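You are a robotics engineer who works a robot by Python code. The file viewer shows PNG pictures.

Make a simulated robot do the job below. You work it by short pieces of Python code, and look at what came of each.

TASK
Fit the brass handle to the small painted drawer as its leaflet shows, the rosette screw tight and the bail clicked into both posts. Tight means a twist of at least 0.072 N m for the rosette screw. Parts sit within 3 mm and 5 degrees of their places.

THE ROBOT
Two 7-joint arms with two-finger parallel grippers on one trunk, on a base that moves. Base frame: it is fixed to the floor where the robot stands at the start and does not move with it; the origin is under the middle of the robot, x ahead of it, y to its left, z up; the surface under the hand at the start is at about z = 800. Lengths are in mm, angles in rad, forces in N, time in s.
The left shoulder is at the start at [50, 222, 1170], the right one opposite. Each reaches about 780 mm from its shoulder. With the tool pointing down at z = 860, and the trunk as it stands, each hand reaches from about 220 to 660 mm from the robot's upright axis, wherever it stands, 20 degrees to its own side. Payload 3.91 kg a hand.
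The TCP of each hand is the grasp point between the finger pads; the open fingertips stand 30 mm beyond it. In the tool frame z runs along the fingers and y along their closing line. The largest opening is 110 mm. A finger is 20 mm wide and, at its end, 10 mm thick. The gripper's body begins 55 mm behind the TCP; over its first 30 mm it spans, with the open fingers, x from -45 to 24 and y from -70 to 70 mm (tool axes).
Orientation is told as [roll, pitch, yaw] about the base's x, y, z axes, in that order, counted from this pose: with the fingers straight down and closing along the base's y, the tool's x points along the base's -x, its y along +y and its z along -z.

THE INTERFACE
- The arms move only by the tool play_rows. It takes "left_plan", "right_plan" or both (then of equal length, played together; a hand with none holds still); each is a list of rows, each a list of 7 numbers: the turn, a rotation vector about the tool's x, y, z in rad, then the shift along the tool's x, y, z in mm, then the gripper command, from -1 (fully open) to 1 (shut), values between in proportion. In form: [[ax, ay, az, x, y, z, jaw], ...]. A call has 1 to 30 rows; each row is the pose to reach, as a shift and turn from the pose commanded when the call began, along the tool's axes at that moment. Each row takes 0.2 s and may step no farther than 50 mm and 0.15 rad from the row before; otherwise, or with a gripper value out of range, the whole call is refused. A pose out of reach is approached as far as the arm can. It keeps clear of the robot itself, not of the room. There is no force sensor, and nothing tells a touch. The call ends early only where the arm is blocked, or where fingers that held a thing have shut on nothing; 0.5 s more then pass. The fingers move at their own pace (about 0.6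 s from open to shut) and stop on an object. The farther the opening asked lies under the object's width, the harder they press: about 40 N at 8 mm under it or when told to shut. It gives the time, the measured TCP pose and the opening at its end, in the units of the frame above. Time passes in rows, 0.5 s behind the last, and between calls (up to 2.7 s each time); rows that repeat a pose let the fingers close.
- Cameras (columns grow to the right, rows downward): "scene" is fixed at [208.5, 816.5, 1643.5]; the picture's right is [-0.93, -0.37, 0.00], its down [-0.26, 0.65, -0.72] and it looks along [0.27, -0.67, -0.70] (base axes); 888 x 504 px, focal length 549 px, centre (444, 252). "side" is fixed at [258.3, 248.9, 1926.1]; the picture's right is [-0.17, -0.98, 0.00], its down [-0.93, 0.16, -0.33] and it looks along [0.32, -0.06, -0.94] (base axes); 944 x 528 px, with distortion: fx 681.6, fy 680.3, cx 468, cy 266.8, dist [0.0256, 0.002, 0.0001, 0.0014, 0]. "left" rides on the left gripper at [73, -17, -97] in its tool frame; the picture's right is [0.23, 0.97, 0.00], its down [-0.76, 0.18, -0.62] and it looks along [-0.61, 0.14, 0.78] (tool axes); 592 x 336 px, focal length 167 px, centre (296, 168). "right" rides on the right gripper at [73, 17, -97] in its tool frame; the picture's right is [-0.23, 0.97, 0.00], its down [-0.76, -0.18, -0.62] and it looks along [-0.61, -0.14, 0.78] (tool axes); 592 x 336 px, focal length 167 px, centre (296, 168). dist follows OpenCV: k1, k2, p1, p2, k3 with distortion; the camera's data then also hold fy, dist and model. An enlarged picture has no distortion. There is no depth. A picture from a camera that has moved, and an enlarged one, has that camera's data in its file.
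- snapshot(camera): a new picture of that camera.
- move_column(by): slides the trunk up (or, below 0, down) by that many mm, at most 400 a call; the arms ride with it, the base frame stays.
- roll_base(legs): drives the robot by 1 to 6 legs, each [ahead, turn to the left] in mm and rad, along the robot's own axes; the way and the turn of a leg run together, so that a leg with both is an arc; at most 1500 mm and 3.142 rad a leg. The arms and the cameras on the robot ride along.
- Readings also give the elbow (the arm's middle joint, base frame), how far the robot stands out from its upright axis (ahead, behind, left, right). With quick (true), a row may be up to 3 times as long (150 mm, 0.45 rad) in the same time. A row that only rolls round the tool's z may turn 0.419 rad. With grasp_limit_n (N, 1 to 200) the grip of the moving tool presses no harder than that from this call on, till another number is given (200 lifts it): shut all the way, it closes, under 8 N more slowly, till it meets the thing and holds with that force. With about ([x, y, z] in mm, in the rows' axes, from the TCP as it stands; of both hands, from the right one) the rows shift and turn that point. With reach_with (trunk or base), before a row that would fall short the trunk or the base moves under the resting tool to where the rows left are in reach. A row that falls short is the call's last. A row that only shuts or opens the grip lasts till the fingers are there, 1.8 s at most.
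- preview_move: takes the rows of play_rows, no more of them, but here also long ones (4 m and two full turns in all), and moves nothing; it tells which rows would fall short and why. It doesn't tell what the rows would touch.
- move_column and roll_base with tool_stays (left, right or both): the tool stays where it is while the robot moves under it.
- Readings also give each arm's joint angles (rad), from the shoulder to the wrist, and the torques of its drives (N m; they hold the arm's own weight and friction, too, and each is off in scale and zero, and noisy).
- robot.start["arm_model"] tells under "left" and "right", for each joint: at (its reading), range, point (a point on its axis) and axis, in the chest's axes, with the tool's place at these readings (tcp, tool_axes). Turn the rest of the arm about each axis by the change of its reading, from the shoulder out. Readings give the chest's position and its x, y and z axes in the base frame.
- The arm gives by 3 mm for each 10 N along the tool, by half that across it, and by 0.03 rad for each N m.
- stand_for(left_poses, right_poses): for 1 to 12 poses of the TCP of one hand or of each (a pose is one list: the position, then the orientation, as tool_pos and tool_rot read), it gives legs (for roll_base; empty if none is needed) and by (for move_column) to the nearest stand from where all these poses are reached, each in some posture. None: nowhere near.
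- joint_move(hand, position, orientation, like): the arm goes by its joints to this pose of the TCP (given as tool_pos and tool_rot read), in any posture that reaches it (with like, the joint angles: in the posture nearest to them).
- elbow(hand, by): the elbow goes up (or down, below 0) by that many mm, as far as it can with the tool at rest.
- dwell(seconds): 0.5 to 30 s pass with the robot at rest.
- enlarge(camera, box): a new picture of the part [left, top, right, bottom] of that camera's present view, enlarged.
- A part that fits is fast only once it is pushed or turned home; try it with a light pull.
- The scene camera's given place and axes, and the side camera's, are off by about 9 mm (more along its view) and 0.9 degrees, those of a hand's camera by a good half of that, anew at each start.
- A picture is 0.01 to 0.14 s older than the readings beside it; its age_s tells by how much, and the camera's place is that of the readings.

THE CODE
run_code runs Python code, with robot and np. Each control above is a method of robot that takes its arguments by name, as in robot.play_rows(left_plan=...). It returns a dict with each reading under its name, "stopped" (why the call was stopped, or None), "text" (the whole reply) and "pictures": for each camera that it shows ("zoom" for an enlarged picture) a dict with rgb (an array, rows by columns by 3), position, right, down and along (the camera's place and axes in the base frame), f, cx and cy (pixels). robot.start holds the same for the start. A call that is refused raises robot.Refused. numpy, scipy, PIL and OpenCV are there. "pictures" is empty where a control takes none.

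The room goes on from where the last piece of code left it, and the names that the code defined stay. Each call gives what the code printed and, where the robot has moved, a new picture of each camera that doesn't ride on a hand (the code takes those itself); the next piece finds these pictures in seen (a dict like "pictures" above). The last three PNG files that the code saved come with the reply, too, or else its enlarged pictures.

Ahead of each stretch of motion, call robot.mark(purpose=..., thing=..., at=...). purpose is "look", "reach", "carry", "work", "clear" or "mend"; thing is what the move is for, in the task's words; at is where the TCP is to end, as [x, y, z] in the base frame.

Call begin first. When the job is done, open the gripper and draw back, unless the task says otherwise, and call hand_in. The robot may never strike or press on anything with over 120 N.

Request:
begin()

```text
The code runs in /workdir/runs/start0.
time_s: 0.0
left_tool_pos: [281.6, 288.9, 1214.7]
left_tool_rot: [0.0, 0.0, 0.001]
left_opening: 109.9
left_joint angles: [0.045, 2.169, 0.548, 2.056, -0.759, 1.724, -2.431]
left_joint torques: [4.29, 6.04, 3.26, -3.16, -0.01, 0.0, 0.0]
left_elbow: [60.2, 461.4, 1346.7]
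right_tool_pos: [433.2, -4.2, 1102.5]
right_tool_rot: [0.001, -0.001, 0.001]
right_opening: 109.9
right_joint angles: [2.258, 0.14, -2.08, 1.492, 2.306, -1.318, 1.073]
right_joint torques: [11.13, 2.07, 4.84, -3.72, 0.01, -0.06, 0.0]
right_elbow: [284.5, -242.2, 1351.2]
trunk travel left (down, up): [-412.0, 70.0]
robot x, y, heading: [-0.4, 4.1, 0.001]
stands out: [480.0, 293.0, 537.0, 313.0]
chest position: [-0.6, 0.6, 1169.7]
chest axes: [[1.0, 0.0, 0.0], [0.0, 1.0, 0.0], [0.0, 0.0, 1.0]]
at 0 s; pictures: scene, side
```

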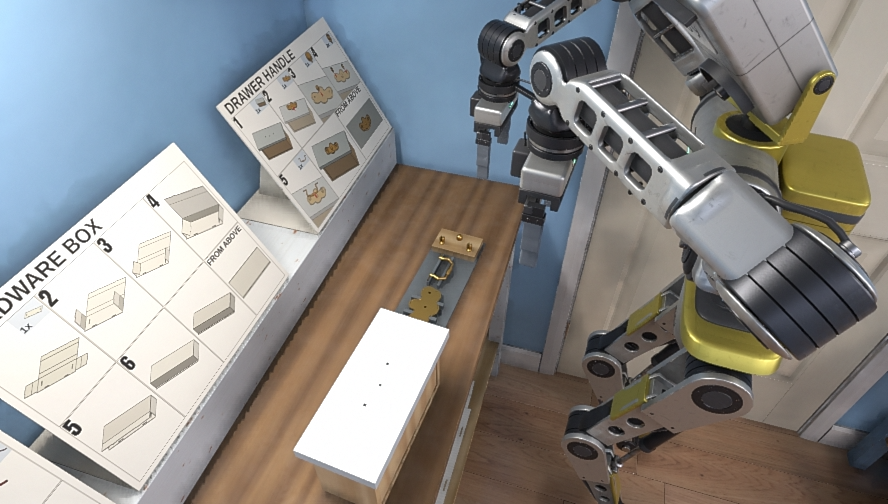

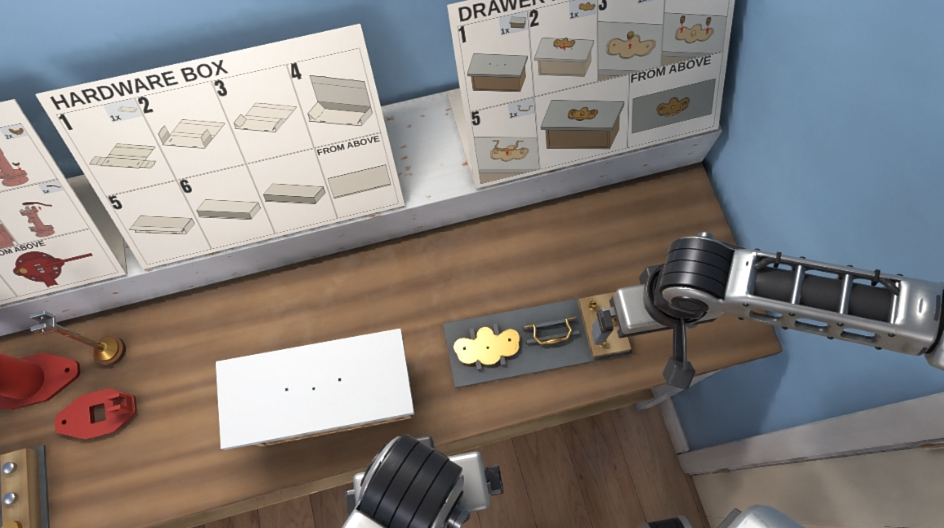

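```python
from PIL import Image
import cv2, json
def save(p,name): Image.fromarray(p['rgb']).save(name)
print(robot.start.keys())
r=robot.enlarge(camera='scene',box=[205,10,405,240]); save(r['pictures']['zoom'],'a.png'); print(r['text'])
r=robot.enlarge(camera='side',box=[440,0,740,190]); save(r['pictures']['zoom'],'b.png')
r=robot.enlarge(camera='side',box=[435,280,645,398]); save(r['pictures']['zoom'],'c.png')
print(r['pictures']['zoom'].keys(), r['pictures']['zoom']['rgb'].shape)
print(robot.start['arm_model'])
```

```text
dict_keys(['stopped', 'text', 'time_s', 'left_tool_pos', 'left_tool_rot', 'left_opening', 'left_joint angles', 'left_joint torques', 'left_elbow', 'right_tool_pos', 'right_tool_rot', 'right_opening', 'right_joint angles', 'right_joint torques', 'right_elbow', 'trunk travel left (down, up)', 'robot x, y, heading', 'stands out', 'chest position', 'chest axes', 'pictures', 'arm_model'])
2.19 times; it has an f, cx and cy of its own
dict_keys(['position', 'right', 'down', 'along', 'f', 'cx', 'cy', 'age_s', 'rgb']) (523, 944, 3)
{'left': {'at': [0.04555, 2.16892, 0.54803, 2.05617, -0.75974, 1.72369, -2.43089], 'range': [[-1.15192, 2.96706], [-0.40143, 2.56563], [-2.56563, 2.56563], [0.03491, 2.51327], [-2.86234, 2.86234], [-2.00713, 2.00713], [-3.00197, 3.00197]], 'point': [[50.0, 157.8, 0.0], [50.0, 222.2, 0.0], [47.7, 296.0, 50.2], [59.0, 462.3, 176.8], [135.3, 414.7, 205.2], [282.0, 288.4, 235.0], [282.0, 288.4, 180.0]], 'axis': [[0.0, -1.0, 0.0], [0.999, 0.0, 0.0456], [0.0257, -0.8264, -0.5625], [0.5526, 0.4806, -0.6809], [-0.7488, 0.6451, -0.1524], [0.6527, 0.7576, -0.0003], [0.0001, 0.0003, 1.0]], 'slides': [False, False, False, False, False, False, False], 'tcp': [282.0, 288.4, 45.0], 'tool_axes': [[-1.0, 0.0006, 0.0001], [0.0006, 1.0, -0.0003],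 [-0.0001, -0.0003, -1.0]]}, 'right': {'at': [2.25828, 0.13998, -2.08043, 1.49313, 2.30645, -1.31825, 1.07338], 'range': [[-1.15192, 2.96706], [-0.40143, 2.56563], [-2.56563, 2.56563], [0.03491, 2.51327], [-2.86234, 2.86234], [-2.00713, 2.00713], [-3.00197, 3.00197]], 'point': [[50.0, -157.8, 0.0], [50.0, -222.2, 0.0], [118.3, -234.7, 56.1], [285.8, -246.5, 181.0], [343.0, -172.2, 171.0], [433.5, -5.5, 122.0], [433.5, -5.5, 67.0]], 'axis': [[0.0, -1.0, 0.0], [0.6346, 0.0, -0.7728], [0.7653, -0.1395, 0.6284], [-0.5013, 0.4831, 0.7178], [0.4619, 0.8509, -0.2501], [0.8789, -0.4771, 0.0001], [0.0, -0.0002, -1.0]], 'slides': [False, False, False, False, False, False, False], 'tcp': [433.5, -5.6, -68.0], 'tool_axes': [[-1.0, -0.0001, 0.0], [-0.0001, 1.0, -0.0002], [0.0, -0.0002, -1.0]]}}
at 0 s; pictures: a.png, b.png, c.png
```

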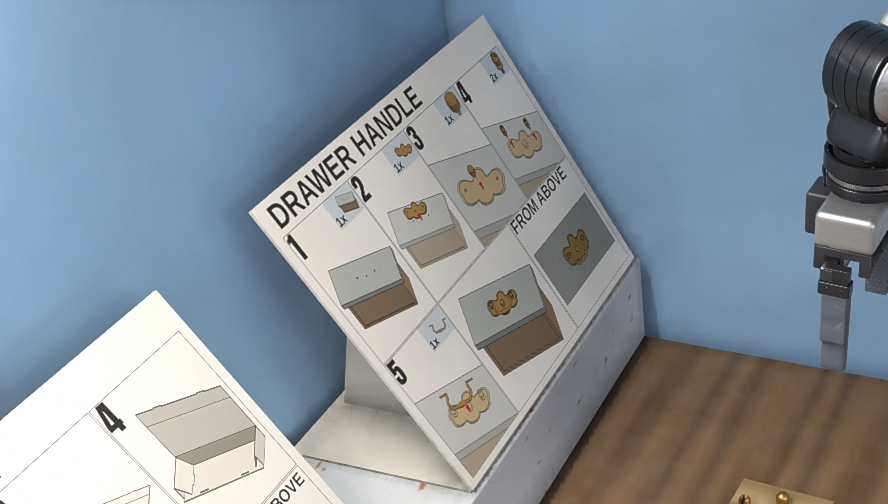

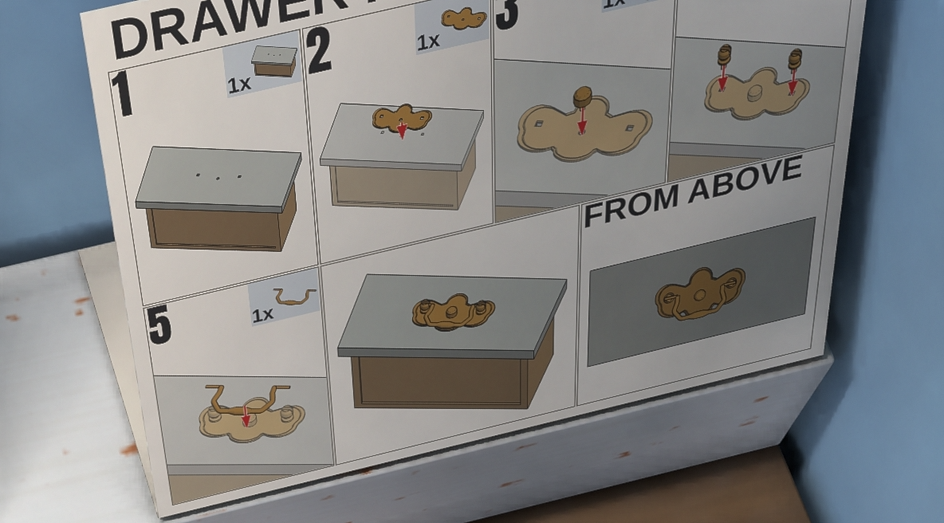

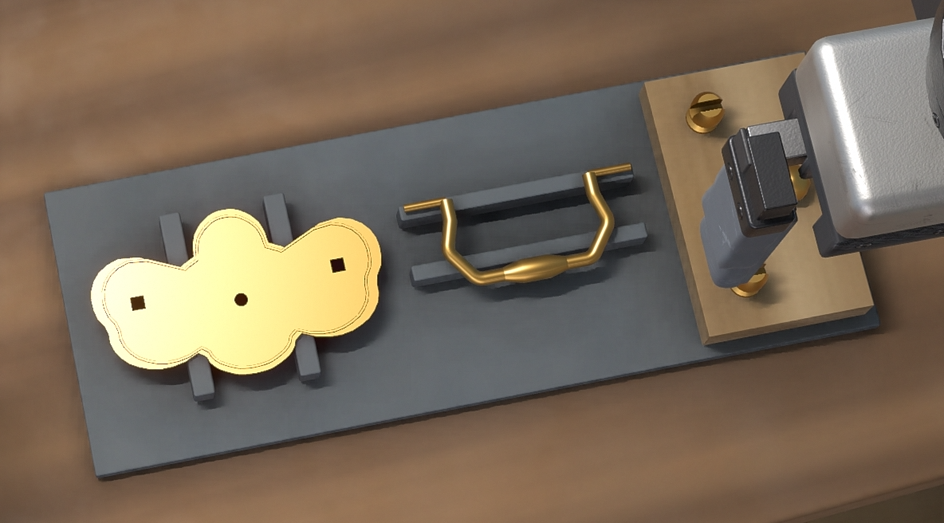

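```python
def zoom(cam,box,name):
    r=robot.enlarge(camera=cam,box=box); p=r['pictures']['zoom']; save(p,name); return p
zoom('side',[590,0,730,80],'a.png')
zoom('side',[475,80,625,185],'b.png')
zoom('side',[625,70,725,135],'c.png')
```

```text
at 0 s; pictures: a.png, b.png, c.png
```

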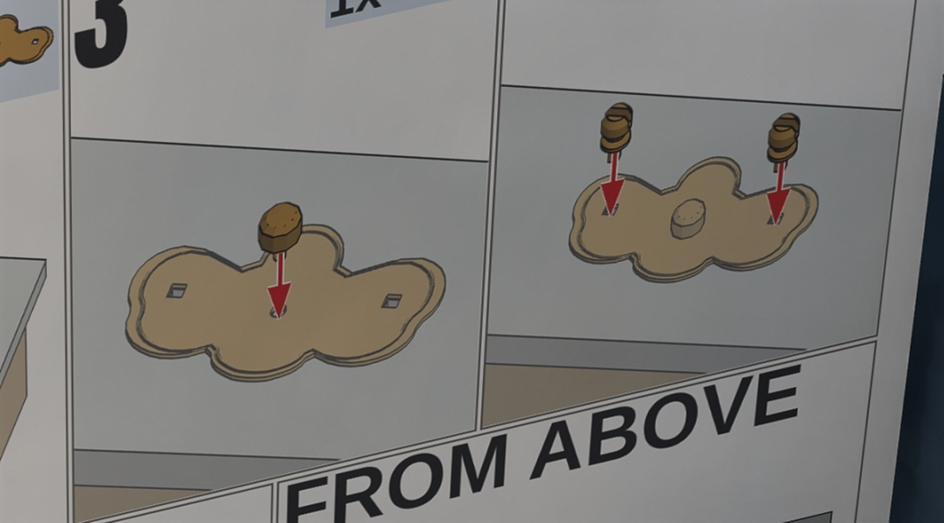

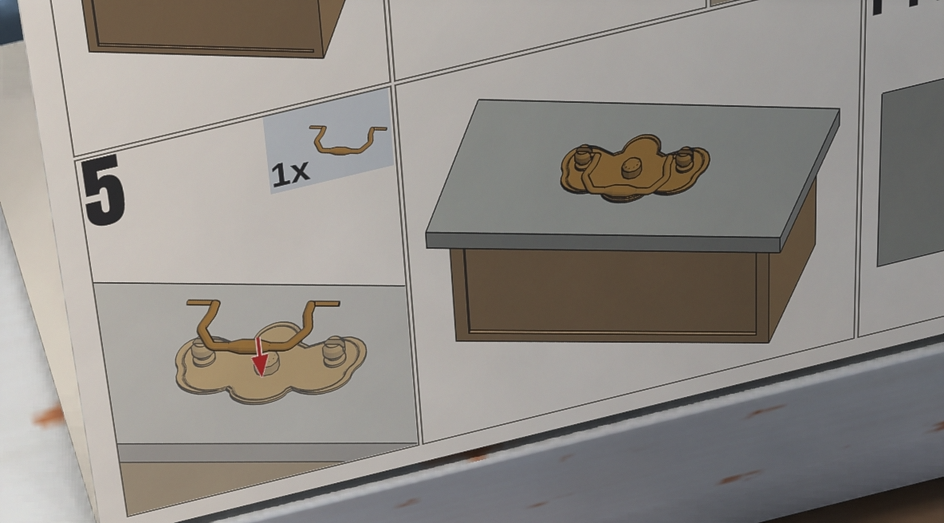

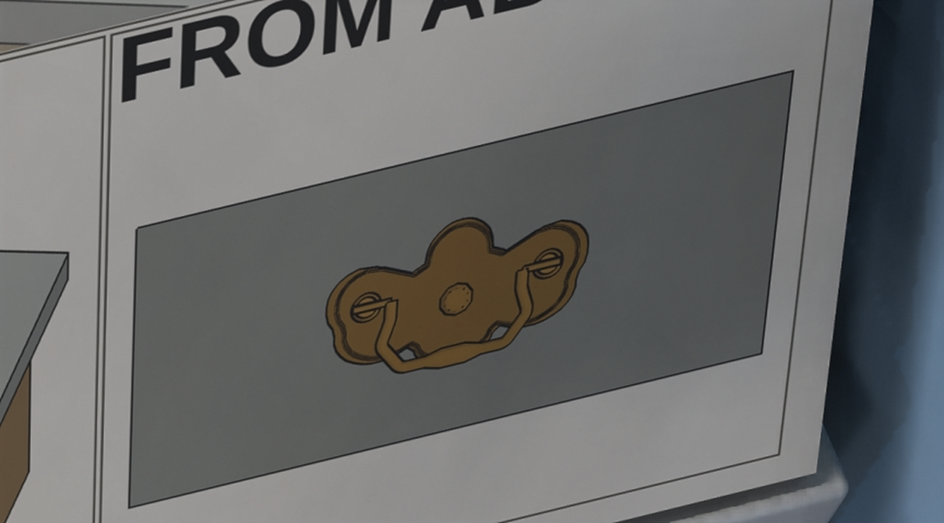

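```python
zoom('scene',[410,220,510,276],'a.png')
zoom('scene',[375,250,500,330],'b.png')
zoom('scene',[275,20,375,120],'c.png')
```

```text
at 0 s; pictures: a.png, b.png, c.png
```

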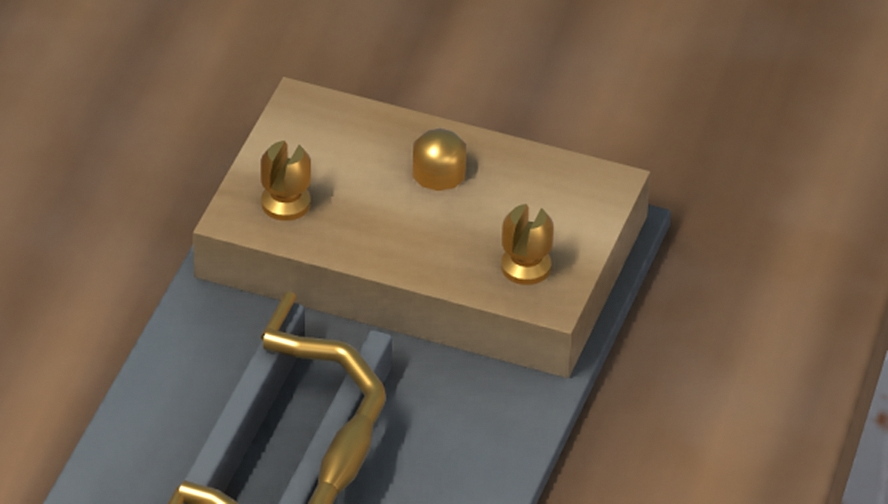

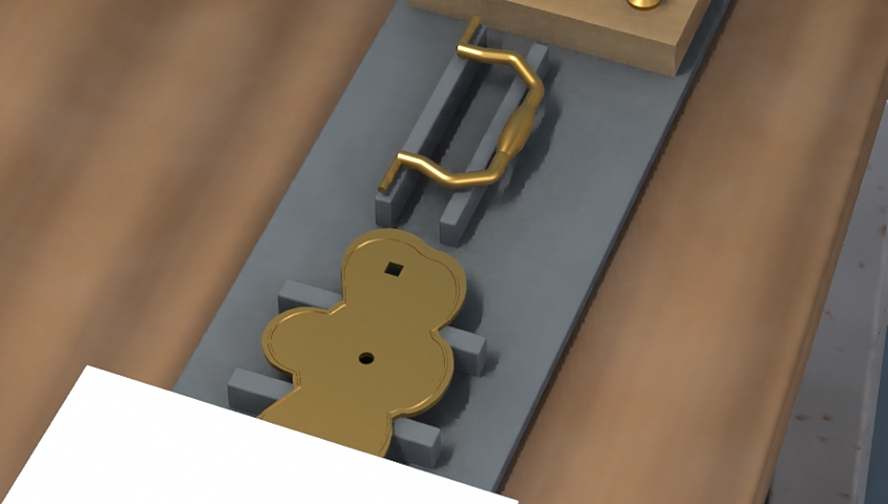

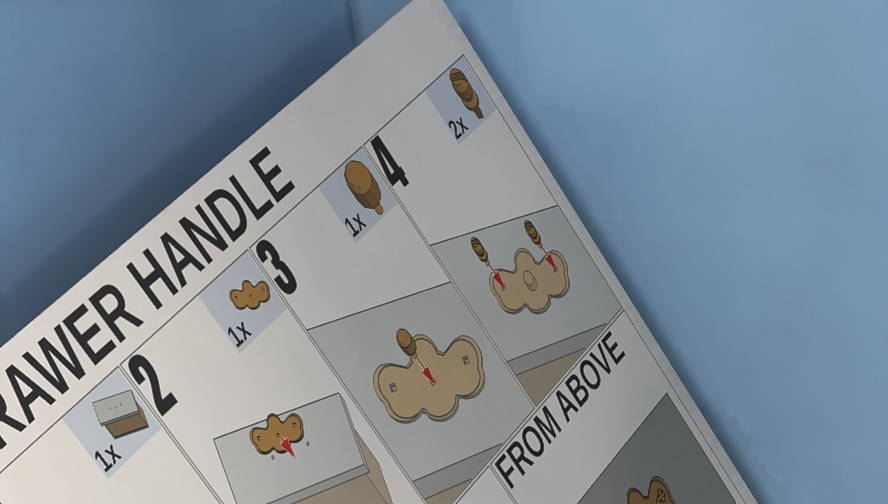

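```python
zA=zoom('side',[200,320,430,455],'a.png')
zB=zoom('scene',[270,295,480,504],'b.png')
s=robot.snapshot(camera='right'); save(s['pictures']['right'],'c.png'); 
for k in ['scene','side']:
    print({a:b for a,b in robot.start['pictures'][k].items() if a!='rgb'})
print({a:b for a,b in zA.items() if a!='rgb'})
print({a:b for a,b in s['pictures']['right'].items() if a!='rgb'})
```

```text
{'position': array([ 208.5,  816.5, 1643.5]), 'right': array([-0.9276, -0.3735,  0.    ]), 'down': array([-0.2601,  0.646 , -0.7176]), 'along': array([ 0.2681, -0.6657, -0.6965]), 'f': 548.8, 'cx': 444.0, 'cy': 252.0, 'age_s': 0.023}
{'position': array([ 258.3,  248.9, 1926.1]), 'right': array([-0.1733, -0.9849,  0.    ]), 'down': array([-0.9299,  0.1636, -0.3294]), 'along': array([ 0.3244, -0.0571, -0.9442]), 'f': 681.6, 'cx': 468.0, 'cy': 266.8, 'fy': 680.3, 'dist': array([0.0256, 0.002 , 0.0001, 0.0014, 0.    ]), 'model': 'radial', 'age_s': 0.03}
{'position': array([ 258.3,  248.9, 1926.1]), 'right': array([-0.1733, -0.9849,  0.    ]), 'down': array([-0.9299,  0.1636, -0.3294]), 'along': array([ 0.3244, -0.0571, -0.9442]), 'f': 2639.4, 'cx': 1063.1, 'cy': -205.8, 'age_s': 0.03}
{'position': array([ 360.7,   12. , 1199.4]), 'right': array([ 2.279e-01,  9.737e-01, -4.000e-04]), 'down': array([ 0.7607, -0.1777,  0.6242]), 'along': array([ 0.6077, -0.1426, -0.7812]), 'f': 166.7, 'cx': 296.0, 'cy': 168.0, 'age_s': 0.048}
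at 0 s; pictures: a.png, b.png, c.png
```

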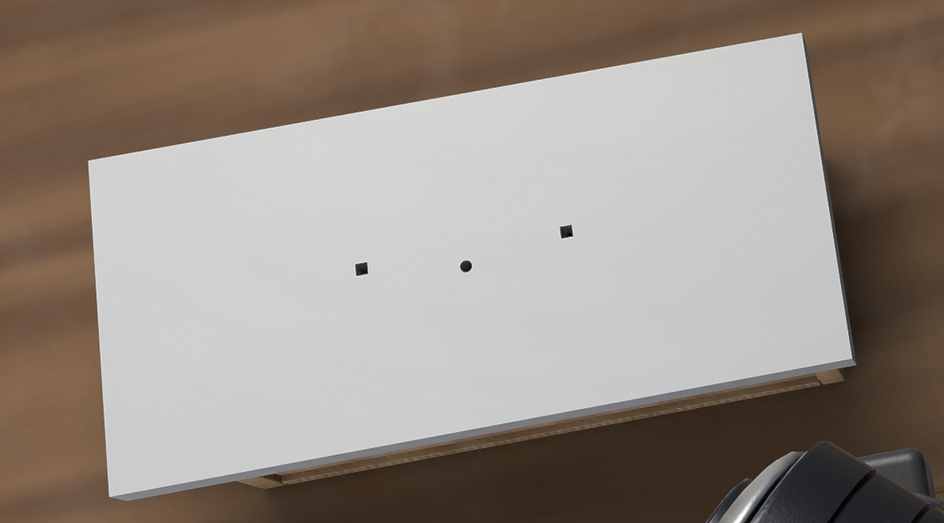

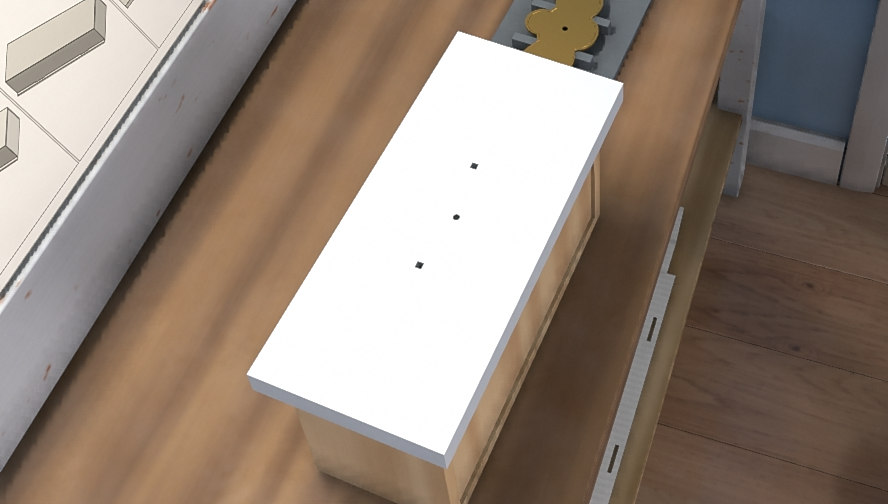

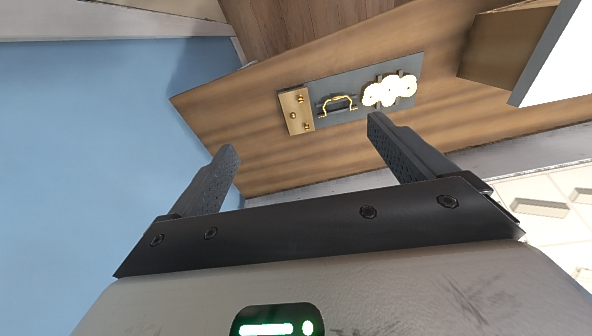

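```python
R0=s['pictures']['right']
s=robot.snapshot(camera='left'); L0=s['pictures']['left']; save(L0,'a.png')
zR1=zoom('right',[265,70,365,140],'b.png')
zR2=zoom('right',[335,45,435,120],'c.png')
print({a:b for a,b in zR1.items() if a!='rgb'}, zR1['rgb'].shape)
```

```text
{'position': array([ 360.7,   12. , 1199.4]), 'right': array([ 2.279e-01,  9.737e-01, -4.000e-04]), 'down': array([ 0.7607, -0.1777,  0.6242]), 'along': array([ 0.6077, -0.1426, -0.7812]), 'f': 800.0, 'cx': 204.8, 'cy': 470.4, 'age_s': 0.048} (336, 592, 3)
at 0 s; pictures: a.png, b.png, c.png
```

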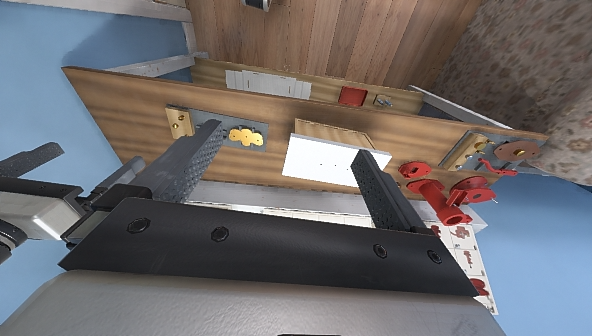

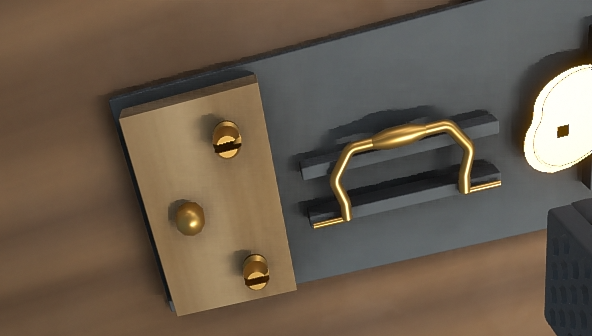

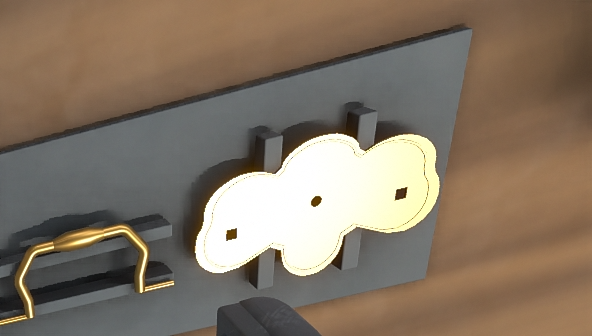

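```python
from scipy.spatial.transform import Rotation as Ro
from scipy.optimize import least_squares
np.set_printoptions(precision=2,suppress=True,linewidth=150)
def camR(p):
    M=np.array([p['right'],p['down'],p['along']]).T
    U,_,V=np.linalg.svd(M); return U@V
def ray(p,uv):
    d=camR(p)@np.array([(uv[0]-p['cx'])/p['f'],(uv[1]-p['cy'])/p['f'],1.]); return np.array(p['position'],float),d/np.linalg.norm(d)
def tri(obs):
    A=np.zeros((3,3));b=np.zeros(3);rs=[ray(p,uv) for p,uv in obs]
    for o,d in rs:
        M=np.eye(3)-np.outer(d,d);A+=M;b+=M@o
    X=np.linalg.solve(A,b)
    return X,np.array([np.linalg.norm(np.cross(X-o,d)) for o,d in rs])
def onz(p,uv,z):
    o,d=ray(p,uv); return o+d*(z-o[2])/d[2]
def proj(p,X):
    c=camR(p).T@(np.array(X,float)-p['position']); return np.array([p['cx']+p['f']*c[0]/c[2],p['cy']+p['f']*c[1]/c[2]])
zC=zoom('side',[435,280,645,398],'t.png')
zD=zoom('scene',[410,220,510,276],'t.png')
zE=zoom('scene',[375,250,500,330],'t.png')
import os; os.remove('t.png')
for n,o in dict(dL=[(zA,(361.5,269)),(zB,(419,265))],dC=[(zA,(465.5,266)),(zB,(456,217))],dR=[(zA,(566,231.5)),(zB,(474,166))],
  c1=[(zA,(88,160)),(zB,(247,375))],c2=[(zA,(802,33)),(zB,(458,31))],c3=[(zA,(851,359)),(zB,(623,84))],c4=[(zA,(109,496)),(zB,(445,455))],
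  pC=[(zC,(241,299)),(zE,(366,358)),(zR2,(316,201))],pR=[(zC,(338,265)),(zE,(394,269)),(zR2,(232,234))],pL=[(zC,(138,303)),(zR2,(401,193))],
  w1=[(zC,(644,82)),(zD,(194,233)),(zR1,(296,290))],w2=[(zC,(707,337)),(zD,(572,334)),(zR1,(257,82))],w3=[(zC,(873,307)),(zD,(650,172)),(zR1,(120,117))],w4=[(zD,(284,77)),(zR1,(177,316))]).items():
    print(n,*tri(o))
zL1=zoom('left',[270,110,400,200],'a.png')
zL2=zoom('left',[160,95,280,165],'b.png')
zF=zoom('scene',[455,100,585,275],'c.png')
```

```text
dL [461.4  479.22 944.03] [4.27 4.27]
dC [456.17 441.32 942.82] [4.37 4.37]
dR [462.8  403.3  941.39] [4.39 4.39]
c1 [518.01 575.94 946.53] [2.86 2.86]
c2 [523.55 305.82 938.11] [4.11 4.11]
c3 [399.48 305.49 937.86] [5.5 5.5]
c4 [395.11 574.8  947.48] [4.28 4.28]
pC [497.34 181.01 818.32] [7.31 6.49 4.21]
pR [504.12 142.98 817.2 ] [7.58 6.42 4.41]
pL [494.69 213.34 836.23] [0.67 0.67]
w1 [555.95  11.68 811.77] [7.04 5.08 3.99]
w2 [454.5   10.99 812.63] [6.76 7.27 4.93]
w3 [456.04 -53.98 808.72] [7.09 7.98 5.46]
w4 [559.95 -49.95 809.06] [2.83 2.83]
at 0 s; pictures: a.png, b.png, c.png
```

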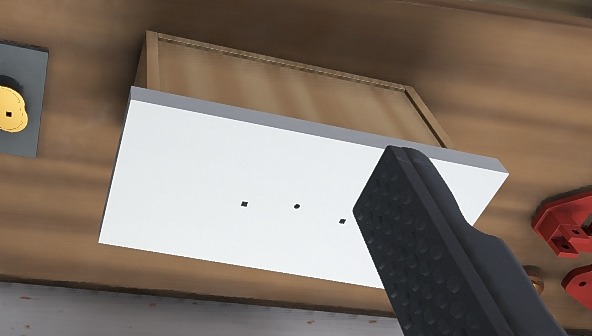

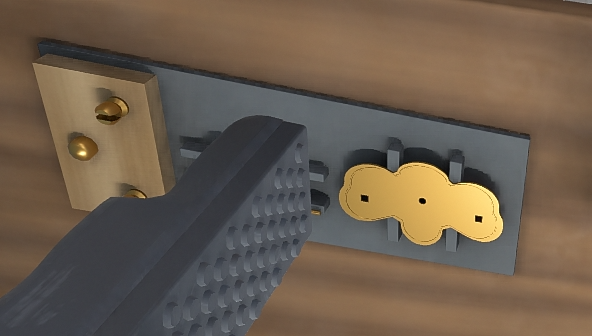

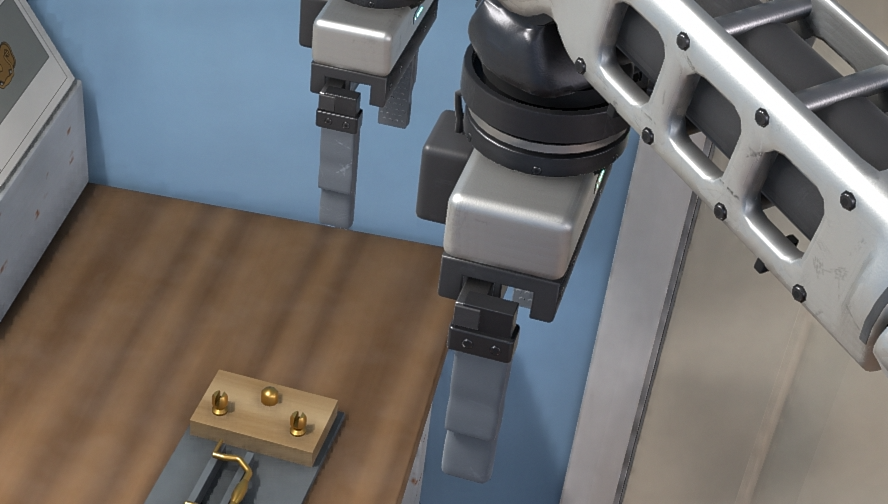

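```python
def zoomc(cam,c,name=None,k=6,up=1):
    W,H={'scene':(888,504),'side':(944,528),'left':(592,336),'right':(592,336)}[cam]
    w,h=W/k,H/k
    l=min(max(c[0]-w/2,0),W-w); t=min(max(c[1]-h/2,0),H-h)
    p=robot.enlarge(camera=cam,box=[int(round(l)),int(round(t)),int(round(l+w)),int(round(t+h))])['pictures']['zoom']; p['cam']=cam
    if name: Image.fromarray(cv2.resize(p['rgb'],None,fx=up,fy=up,interpolation=cv2.INTER_CUBIC)).save(name)
    return p
fL1=zoomc('left',(205,140),'a.png',up=2)
fL2=zoomc('left',(370,168),'b.png',up=2)
fS=zoomc('scene',(530,245),'c.png',k=8)
def toolR(rot): return Ro.from_euler('xyz',rot).as_matrix()@np.diag([-1,1,-1.])
st=robot.start
T=np.array(st['left_tool_pos']);Rt=toolR(st['left_tool_rot'])
for sx in(-10,10):
  for sy,p in((-55,fL1),(55,fL2)):
    print(sx,sy,2*proj(p,T+Rt@[sx,sy,30]))
  print(proj(fS,T+Rt@[sx,65,30]))
print(Rt.T@(fL1['position']-T), Rt.T@camR(fL1))
```

```text
-10 -55 [930.91 343.52]
-10 55 [349.36 278.22]
[403.47 366.39]
10 -55 [929.78  86.31]
10 55 [461.96  69.52]
[534.12 401.92]
[ 72.82 -17.63 -99.3 ] [[ 0.22 -0.76 -0.61]
 [ 0.97  0.18  0.14]
 [-0.   -0.62  0.78]]
at 0 s; pictures: a.png, b.png, c.png
```

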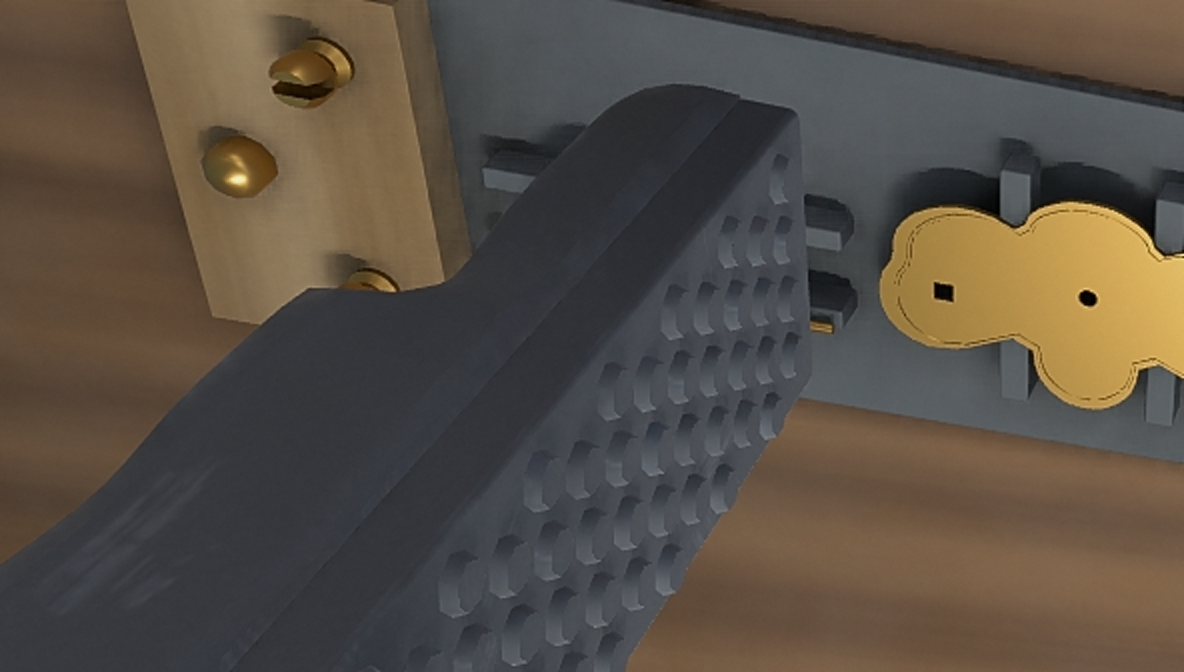

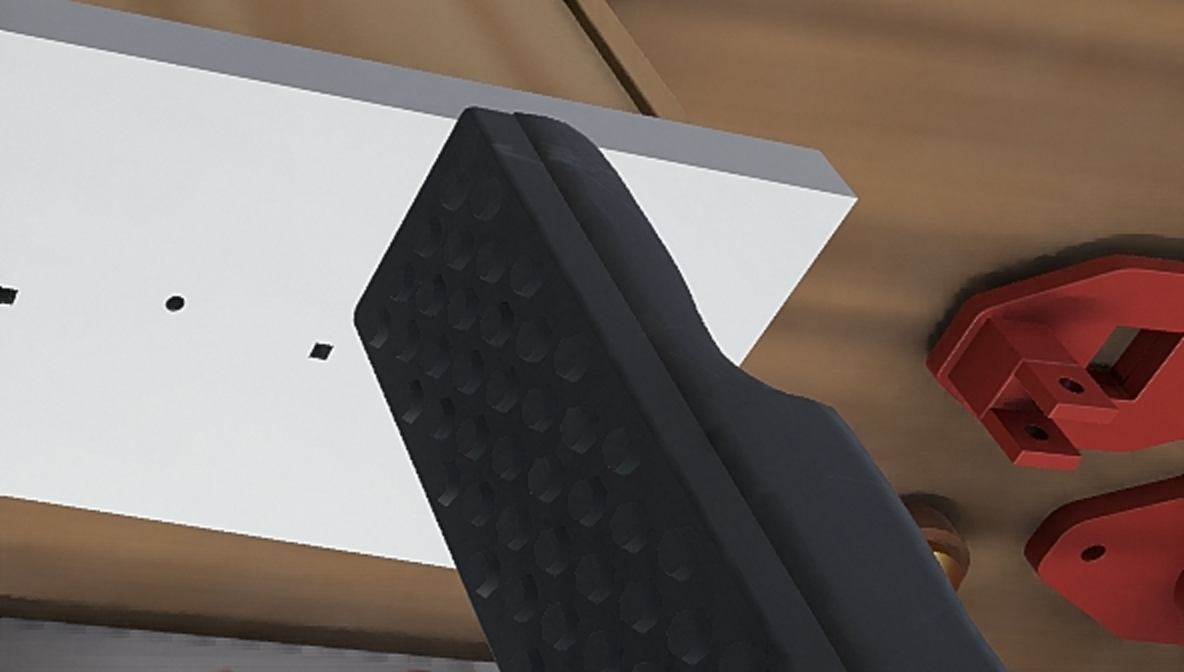

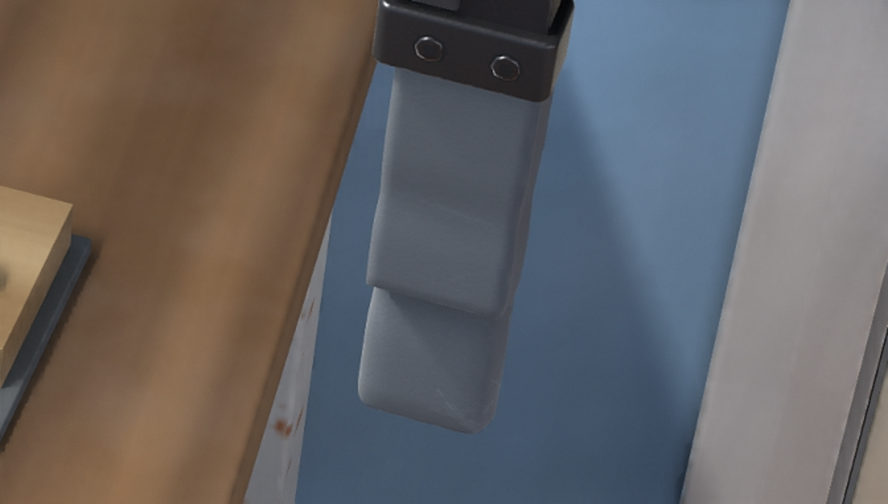

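```python
for i in range(3):
    s=robot.snapshot(camera='left'); print(s.keys(), s['pictures']['left']['position'], s['pictures']['left']['along']*1000)
print(s['text'])
print(fL1['position'],fL1['f'],fL1['cx'],fL1['cy'],fL2['f'],fL2['cx'],fL2['cy'],fL1['rgb'].shape)
print(T, st['left_tool_rot'])
fR1=zoomc('right',(222,160),'a.png',up=2)
fR2=zoomc('right',(382,130),'b.png',up=2)
fS2=zoomc('scene',(484,165),'c.png',k=8)
TR=np.array(st['right_tool_pos']);RtR=toolR(st['right_tool_rot'])
for sx in(-10,10):
  for sy,p in((-55,fR1),(55,fR2)):
    print(sx,sy,2*proj(p,TR+RtR@[sx,sy,30]))
  print(proj(fS2,TR+RtR@[sx,65,30]))
print(RtR.T@(fR1['position']-TR), RtR.T@camR(fR1))
```

```text
dict_keys(['stopped', 'text', 'taken', 'pictures']) [ 208.8  271.2 1314. ] [ 607.   140.7 -782.2]
dict_keys(['stopped', 'text', 'taken', 'pictures']) [ 208.8  271.2 1314. ] [ 607.   140.7 -782.2]
dict_keys(['stopped', 'text', 'taken', 'pictures']) [ 208.8  271.2 1314. ] [ 607.   140.7 -782.2]
taken
[ 208.8  271.2 1314. ] 1000.0 842.0 336.0 1000.0 -148.0 168.0 (336, 592, 3)
[ 281.6  288.9 1214.7] [0.0, 0.0, 0.001]
-10 -55 [847.91 384.74]
-10 55 [348.86 467.14]
[418.56 311.78]
10 -55 [733.75 174.25]
10 55 [352.05 205.69]
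[504.46 331.91]
[ 72.39  16.37 -96.96] [[-0.23 -0.76 -0.61]
 [ 0.97 -0.18 -0.14]
 [ 0.   -0.62  0.78]]
at 0 s; pictures: a.png, b.png, c.png
```

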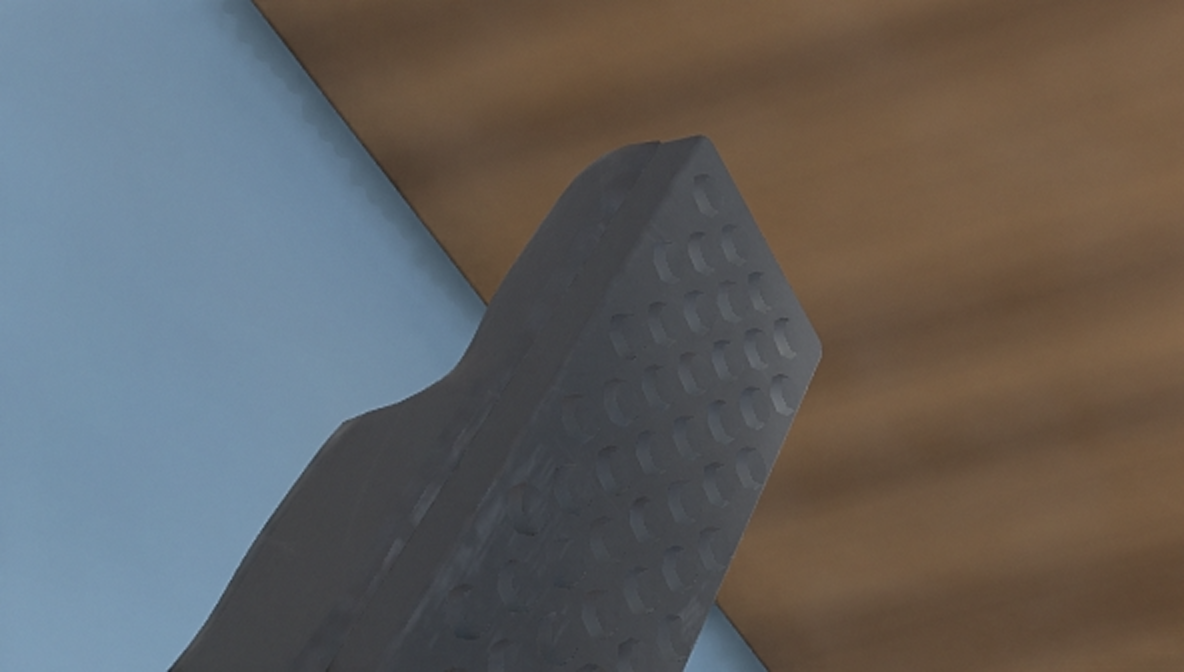

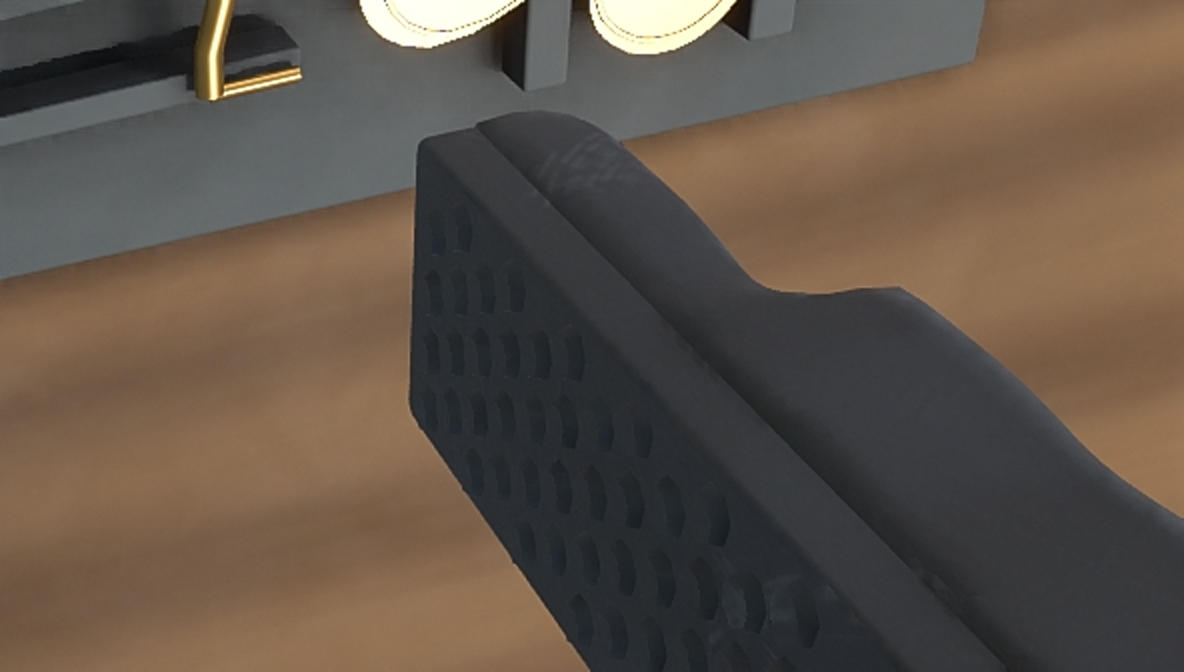

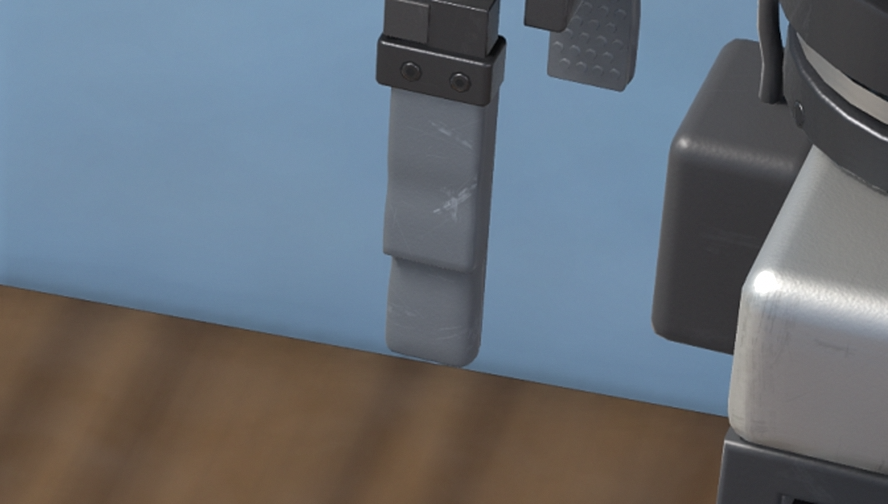

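```python
for p,c in ((zA,'side'),(zC,'side'),(zB,'scene'),(zD,'scene'),(zE,'scene'),(zR1,'right'),(zR2,'right'),(zL1,'left'),(zL2,'left')): p['cam']=c
def blob(p,uv,r=14):
    g=p['rgb'].astype(float).mean(2);u,v=int(round(uv[0])),int(round(uv[1]))
    u0,v0=max(u-r,0),max(v-r,0);w=g[v0:v+r+1,u0:u+r+1]
    bg=np.median(np.r_[w[0],w[-1],w[:,0],w[:,-1]]);lo=np.percentile(w,1)
    W=cv2.resize(w,None,fx=4,fy=4,interpolation=cv2.INTER_CUBIC)
    m=(W<lo+0.62*(bg-lo)).astype(np.uint8)
    n,l,s_,c=cv2.connectedComponentsWithStats(m);i=1+np.argmax(s_[1:,4])
    pts=np.argwhere(l==i)[:,::-1].astype(np.float32);h=cv2.convexHull(pts);M=cv2.moments(h)
    return np.array([u0+(M['m10']/M['m00']+.5)/4,v0+(M['m01']/M['m00']+.5)/4])
def corner(p,uv,r=4):
    g=cv2.GaussianBlur(p['rgb'].astype(np.float32).mean(2),(0,0),0.7);c=np.array([[uv]],np.float32)-.5
    cv2.cornerSubPix(g,c,(r,r),(-1,-1),(3,40,0.01));return c[0,0].astype(float)+.5
OBS=[]  # (station, picture meta, name, uv, sigma)
def add(stn,p,name,uv,kind='m',sig=None,r=None):
    uv=np.array(uv,float)
    if kind=='h': uv=blob(p,uv,r or 14)
    if kind=='c': uv=corner(p,uv,r or 4)
    OBS.append(dict(st=stn,p=p,n=name,uv=uv,s=sig or {'h':.5,'c':.8,'m':1.5}[kind])); return uv
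def montage(obs,name,r=16,k=4,cols=9):
    ims=[]
    for o in obs:
        M=np.array([[k,0,-(o['uv'][0]-.5)*k+r*k],[0,k,-(o['uv'][1]-.5)*k+r*k]])
        im=cv2.warpAffine(o['p']['rgb'],M,(2*r*k,2*r*k),flags=cv2.INTER_CUBIC)
        cv2.drawMarker(im,(r*k,r*k),(255,0,0),cv2.MARKER_CROSS,10,1);cv2.putText(im,o['p']['cam'][:2]+' '+o['n'],(2,12),0,.45,(0,255,0),1);ims.append(im)
    while len(ims)%cols: ims.append(ims[0]*0)
    Image.fromarray(np.vstack([np.hstack(ims[i:i+cols]) for i in range(0,len(ims),cols)])).save(name)
D=dict(dL=[(zA,(361.5,269)),(zB,(419,265)),(fL2,(160.5,175.5))],dC=[(zA,(465.5,266)),(zB,(456,217)),(fL2,(87.5,151.5))],dR=[(zA,(566,231.5)),(zB,(474,166)),(zL1,(244,204))],
  c1=[(zA,(88,160)),(zB,(247,375))],c2=[(zA,(802,33)),(zB,(458,31)),(zL1,(99,243))],c3=[(zA,(851,359)),(zB,(623,84)),(zL1,(130,98))],c4=[(zA,(109,496)),(zB,(445,455)),(fL2,(429,99.5))],
  pC=[(zC,(241,299)),(zE,(366,358)),(zR2,(316,201)),(fL1,(544,149))],pR=[(zC,(338,265)),(zE,(394,269)),(zR2,(232,234)),(fL1,(472,146))],pL=[(zC,(138,303)),(zR2,(401,193)),(zL2,(479,219))],
  w1=[(zC,(644,82)),(zD,(194,233)),(zR1,(296,290))],w2=[(zC,(707,337)),(zD,(572,334)),(zR1,(257,82)),(zL2,(143,84))],w3=[(zC,(873,307)),(zD,(650,172)),(zR1,(120,117)),(zL2,(32,63))],w4=[(zD,(284,77)),(zR1,(177,316)),(fL1,(106,158))],
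  t1=[(zC,(45,193)),(zR2,(426,277)),(zL2,(513,274))],t2=[(zC,(96,475)),(zR2,(473,29)),(zL2,(529,139))])
for n,os_ in D.items():
    for p,uv in os_:
        add({'left':'L0','right':'R0'}.get(p['cam']),p,n,uv,'h' if n[0] in 'dp' else 'c' if n[0]=='c' else 'm', r=(10 if p['cam']=='left' else 14) if n[0] in 'dp' else None)
montage(OBS,'a.png')
```

```text
at 0 s; pictures: a.png
```

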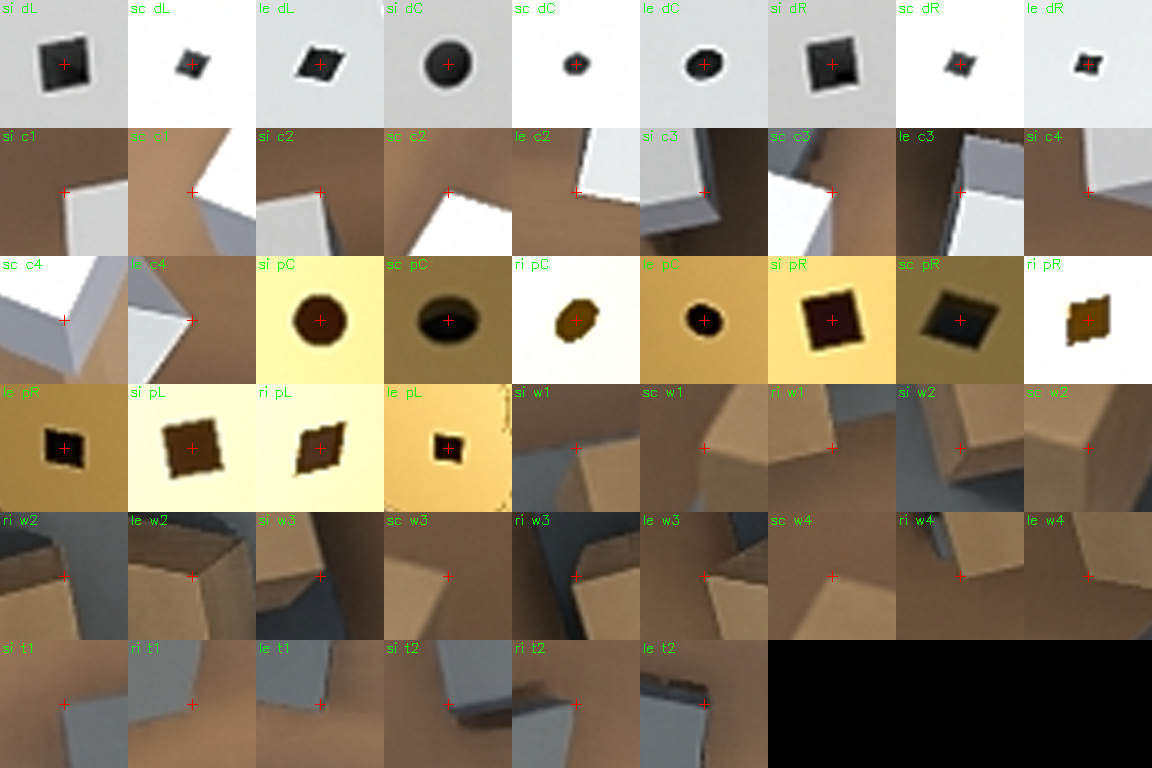

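```python
ST={'L0':dict(h='left',T=T,R=Rt,op=110.),'R0':dict(h='right',T=TR,R=RtR,op=110.)}
HE0={'left':(np.array([73,-17,-97.]),Rt.T@camR(fL1)),'right':(np.array([73,17,-97.]),RtR.T@camR(fR1))}
FX0={c:(np.array(st['pictures'][c]['position'],float),camR(st['pictures'][c])) for c in('scene','side')}
def addtool(stn,p,xyz,uv,sig=1.5): OBS.append(dict(st=stn,p=p,n='tool',xyz=np.array(xyz,float),uv=np.array(uv,float),s=sig))
for stn,p,xyz,uv in [('L0',fL1,(10,-55,30),(799,108)),('L0',fL1,(-10,-55,30),(812,380)),('L0',fL2,(10,55,30),(467,104)),('L0',fL2,(-10,55,30),(352,320)),
   ('R0',fR1,(10,-55,30),(706,133)),('R0',fR1,(-10,-55,30),(825,352)),('R0',fR2,(10,55,30),(418,140)),('R0',fR2,(-10,55,30),(408,412))]: addtool(stn,p,xyz,np.array(uv)/2)
addtool('R0',fS2,(-10,-55,30),(547,76),3);addtool('R0',fS2,(10,-55,30),(627,92),3)
addtool('L0',fS,(0,63,29),(421,422),8)
SAMEZ=[['dL','dC','dR','c1','c2','c3','c4'],['pC','pL','pR'],['w1','w2','w3','w4'],['t1','t2']]
EXTRA=[]
SOL=dict(P={},x={})
def dpose(T0,R0,x): return T0+x[:3],Ro.from_rotvec(x[3:]*1e-3).as_matrix()@R0
def campose(stn,cam,X=None):
    X=X or SOL['x']; z=np.zeros(6)
    if cam in FX0: return dpose(*FX0[cam],X.get(cam,z))
    t,r=toolpose(stn,X);a,b=dpose(*HE0[cam],X.get(cam,z));return t+r@a,r@b
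def toolpose(stn,X=None):
    X=X or SOL['x']; return dpose(ST[stn]['T'],ST[stn]['R'],X.get(stn,np.zeros(6)))
def fix(p,stn=None):
    t,r=campose(stn or p.get('st'),p['cam']);q=dict(p);q.update(position=t,right=r[:,0],down=r[:,1],along=r[:,2]);return q
def BA(verbose=True,thr=2.5):
    names=sorted({o['n'] for o in OBS}-{'tool'});blocks=['scene','side','left','right']+list(ST)
    for n in names:
        if n not in SOL['P']: SOL['P'][n]=tri([(fix(o['p'],o['st']),o['uv']) for o in OBS if o['n']==n])[0]
    x0=np.concatenate([SOL['x'].get(b,np.zeros(6)) for b in blocks]+[SOL['P'][n] for n in names])
    def un(x): return {b:x[6*i:6*i+6] for i,b in enumerate(blocks)},{n:x[6*len(blocks)+3*i:][:3] for i,n in enumerate(names)}
    def res(x):
        X,P=un(x);out=[];cp={};tp={}
        for o in OBS:
            k=(o['st'],o['p']['cam'])
            if k not in cp: cp[k]=campose(*k,X)
            t,r=cp[k]
            if o['n']=='tool':
                if o['st'] not in tp: tp[o['st']]=toolpose(o['st'],X)
                a,b=tp[o['st']];W=a+b@o['xyz']
            else: W=P[o['n']]
            c=r.T@(W-t);p=o['p'];out.append((np.array([p['cx'],p['cy']])+p['f']*c[:2]/c[2]-o['uv'])/o['s'])
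        for b in blocks:
            out.append(X[b]/(np.r_[[9]*3,[16]*3] if b in FX0 else np.r_[[5]*3,[9]*3] if b in HE0 else np.r_[[ST[b].get('sp',.7)]*3,[1.5]*3]))
        for g in SAMEZ:
            z=np.array([P[n][2] for n in g if n in P]);out.append((z-z.mean())/.05)
        for f in EXTRA: out.append(np.atleast_1d(f(P)))
        return np.concatenate(out)
    s=least_squares(res,x0,loss='soft_l1',f_scale=2.);X,P=un(s.x);SOL['x']=X;SOL['P'].update(P)
    e=s.fun[:2*len(OBS)].reshape(-1,2)
    if verbose:
        print('rms',np.sqrt((e**2).mean()))
        for o,r_ in zip(OBS,e):
            if np.abs(r_).max()>thr: print(' out',o['st'],o['p']['cam'],o['n'],r_*o['s'])
    return P
EXTRA.append(lambda P:[(np.linalg.norm(P['pL']-P['pR'])-np.linalg.norm(P['dL']-P['dR']))/.05,*((P['c1']+P['c3']-P['c2']-P['c4'])[:2]/.2),np.dot(P['c1']-P['c2'],P['c3']-P['c2'])/270/.2])
P=BA()
for n in P: print(n,P[n])
for b in SOL['x']: print(b,SOL['x'][b])
```

```text
rms 0.4609684263940461
c1 [519.98 574.51 950.66]
c2 [521.3  306.96 950.66]
c3 [398.55 306.34 950.66]
c4 [397.22 573.89 950.66]
dC [456.2  440.47 950.66]
dL [462.01 478.18 950.66]
dR [462.33 402.82 950.66]
pC [498.09 179.16 822.7 ]
pL [503.52 216.91 822.71]
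pR [504.51 141.55 822.7 ]
t1 [554.08 243.99 808.59]
t2 [446.19 242.62 808.59]
w1 [552.53  14.15 824.65]
w2 [453.48  13.09 824.65]
w3 [454.13 -48.77 824.65]
w4 [553.2  -48.05 824.65]
scene [-3.22  2.96 14.96  0.41  2.21 -4.57]
side [ 5.81 -0.16 -8.39  4.28 -1.24 -2.87]
left [-2.12  3.32  9.46 -6.92 -6.67  4.75]
right [-6.48 -3.39  4.9  -1.6  -1.48 -2.01]
L0 [ 0.05 -0.21 -0.06  0.16 -0.12 -0.39]
R0 [-0.06  0.2   0.03 -0.13  0.21  0.35]
at 0 s; pictures: none, as the robot has not moved
```

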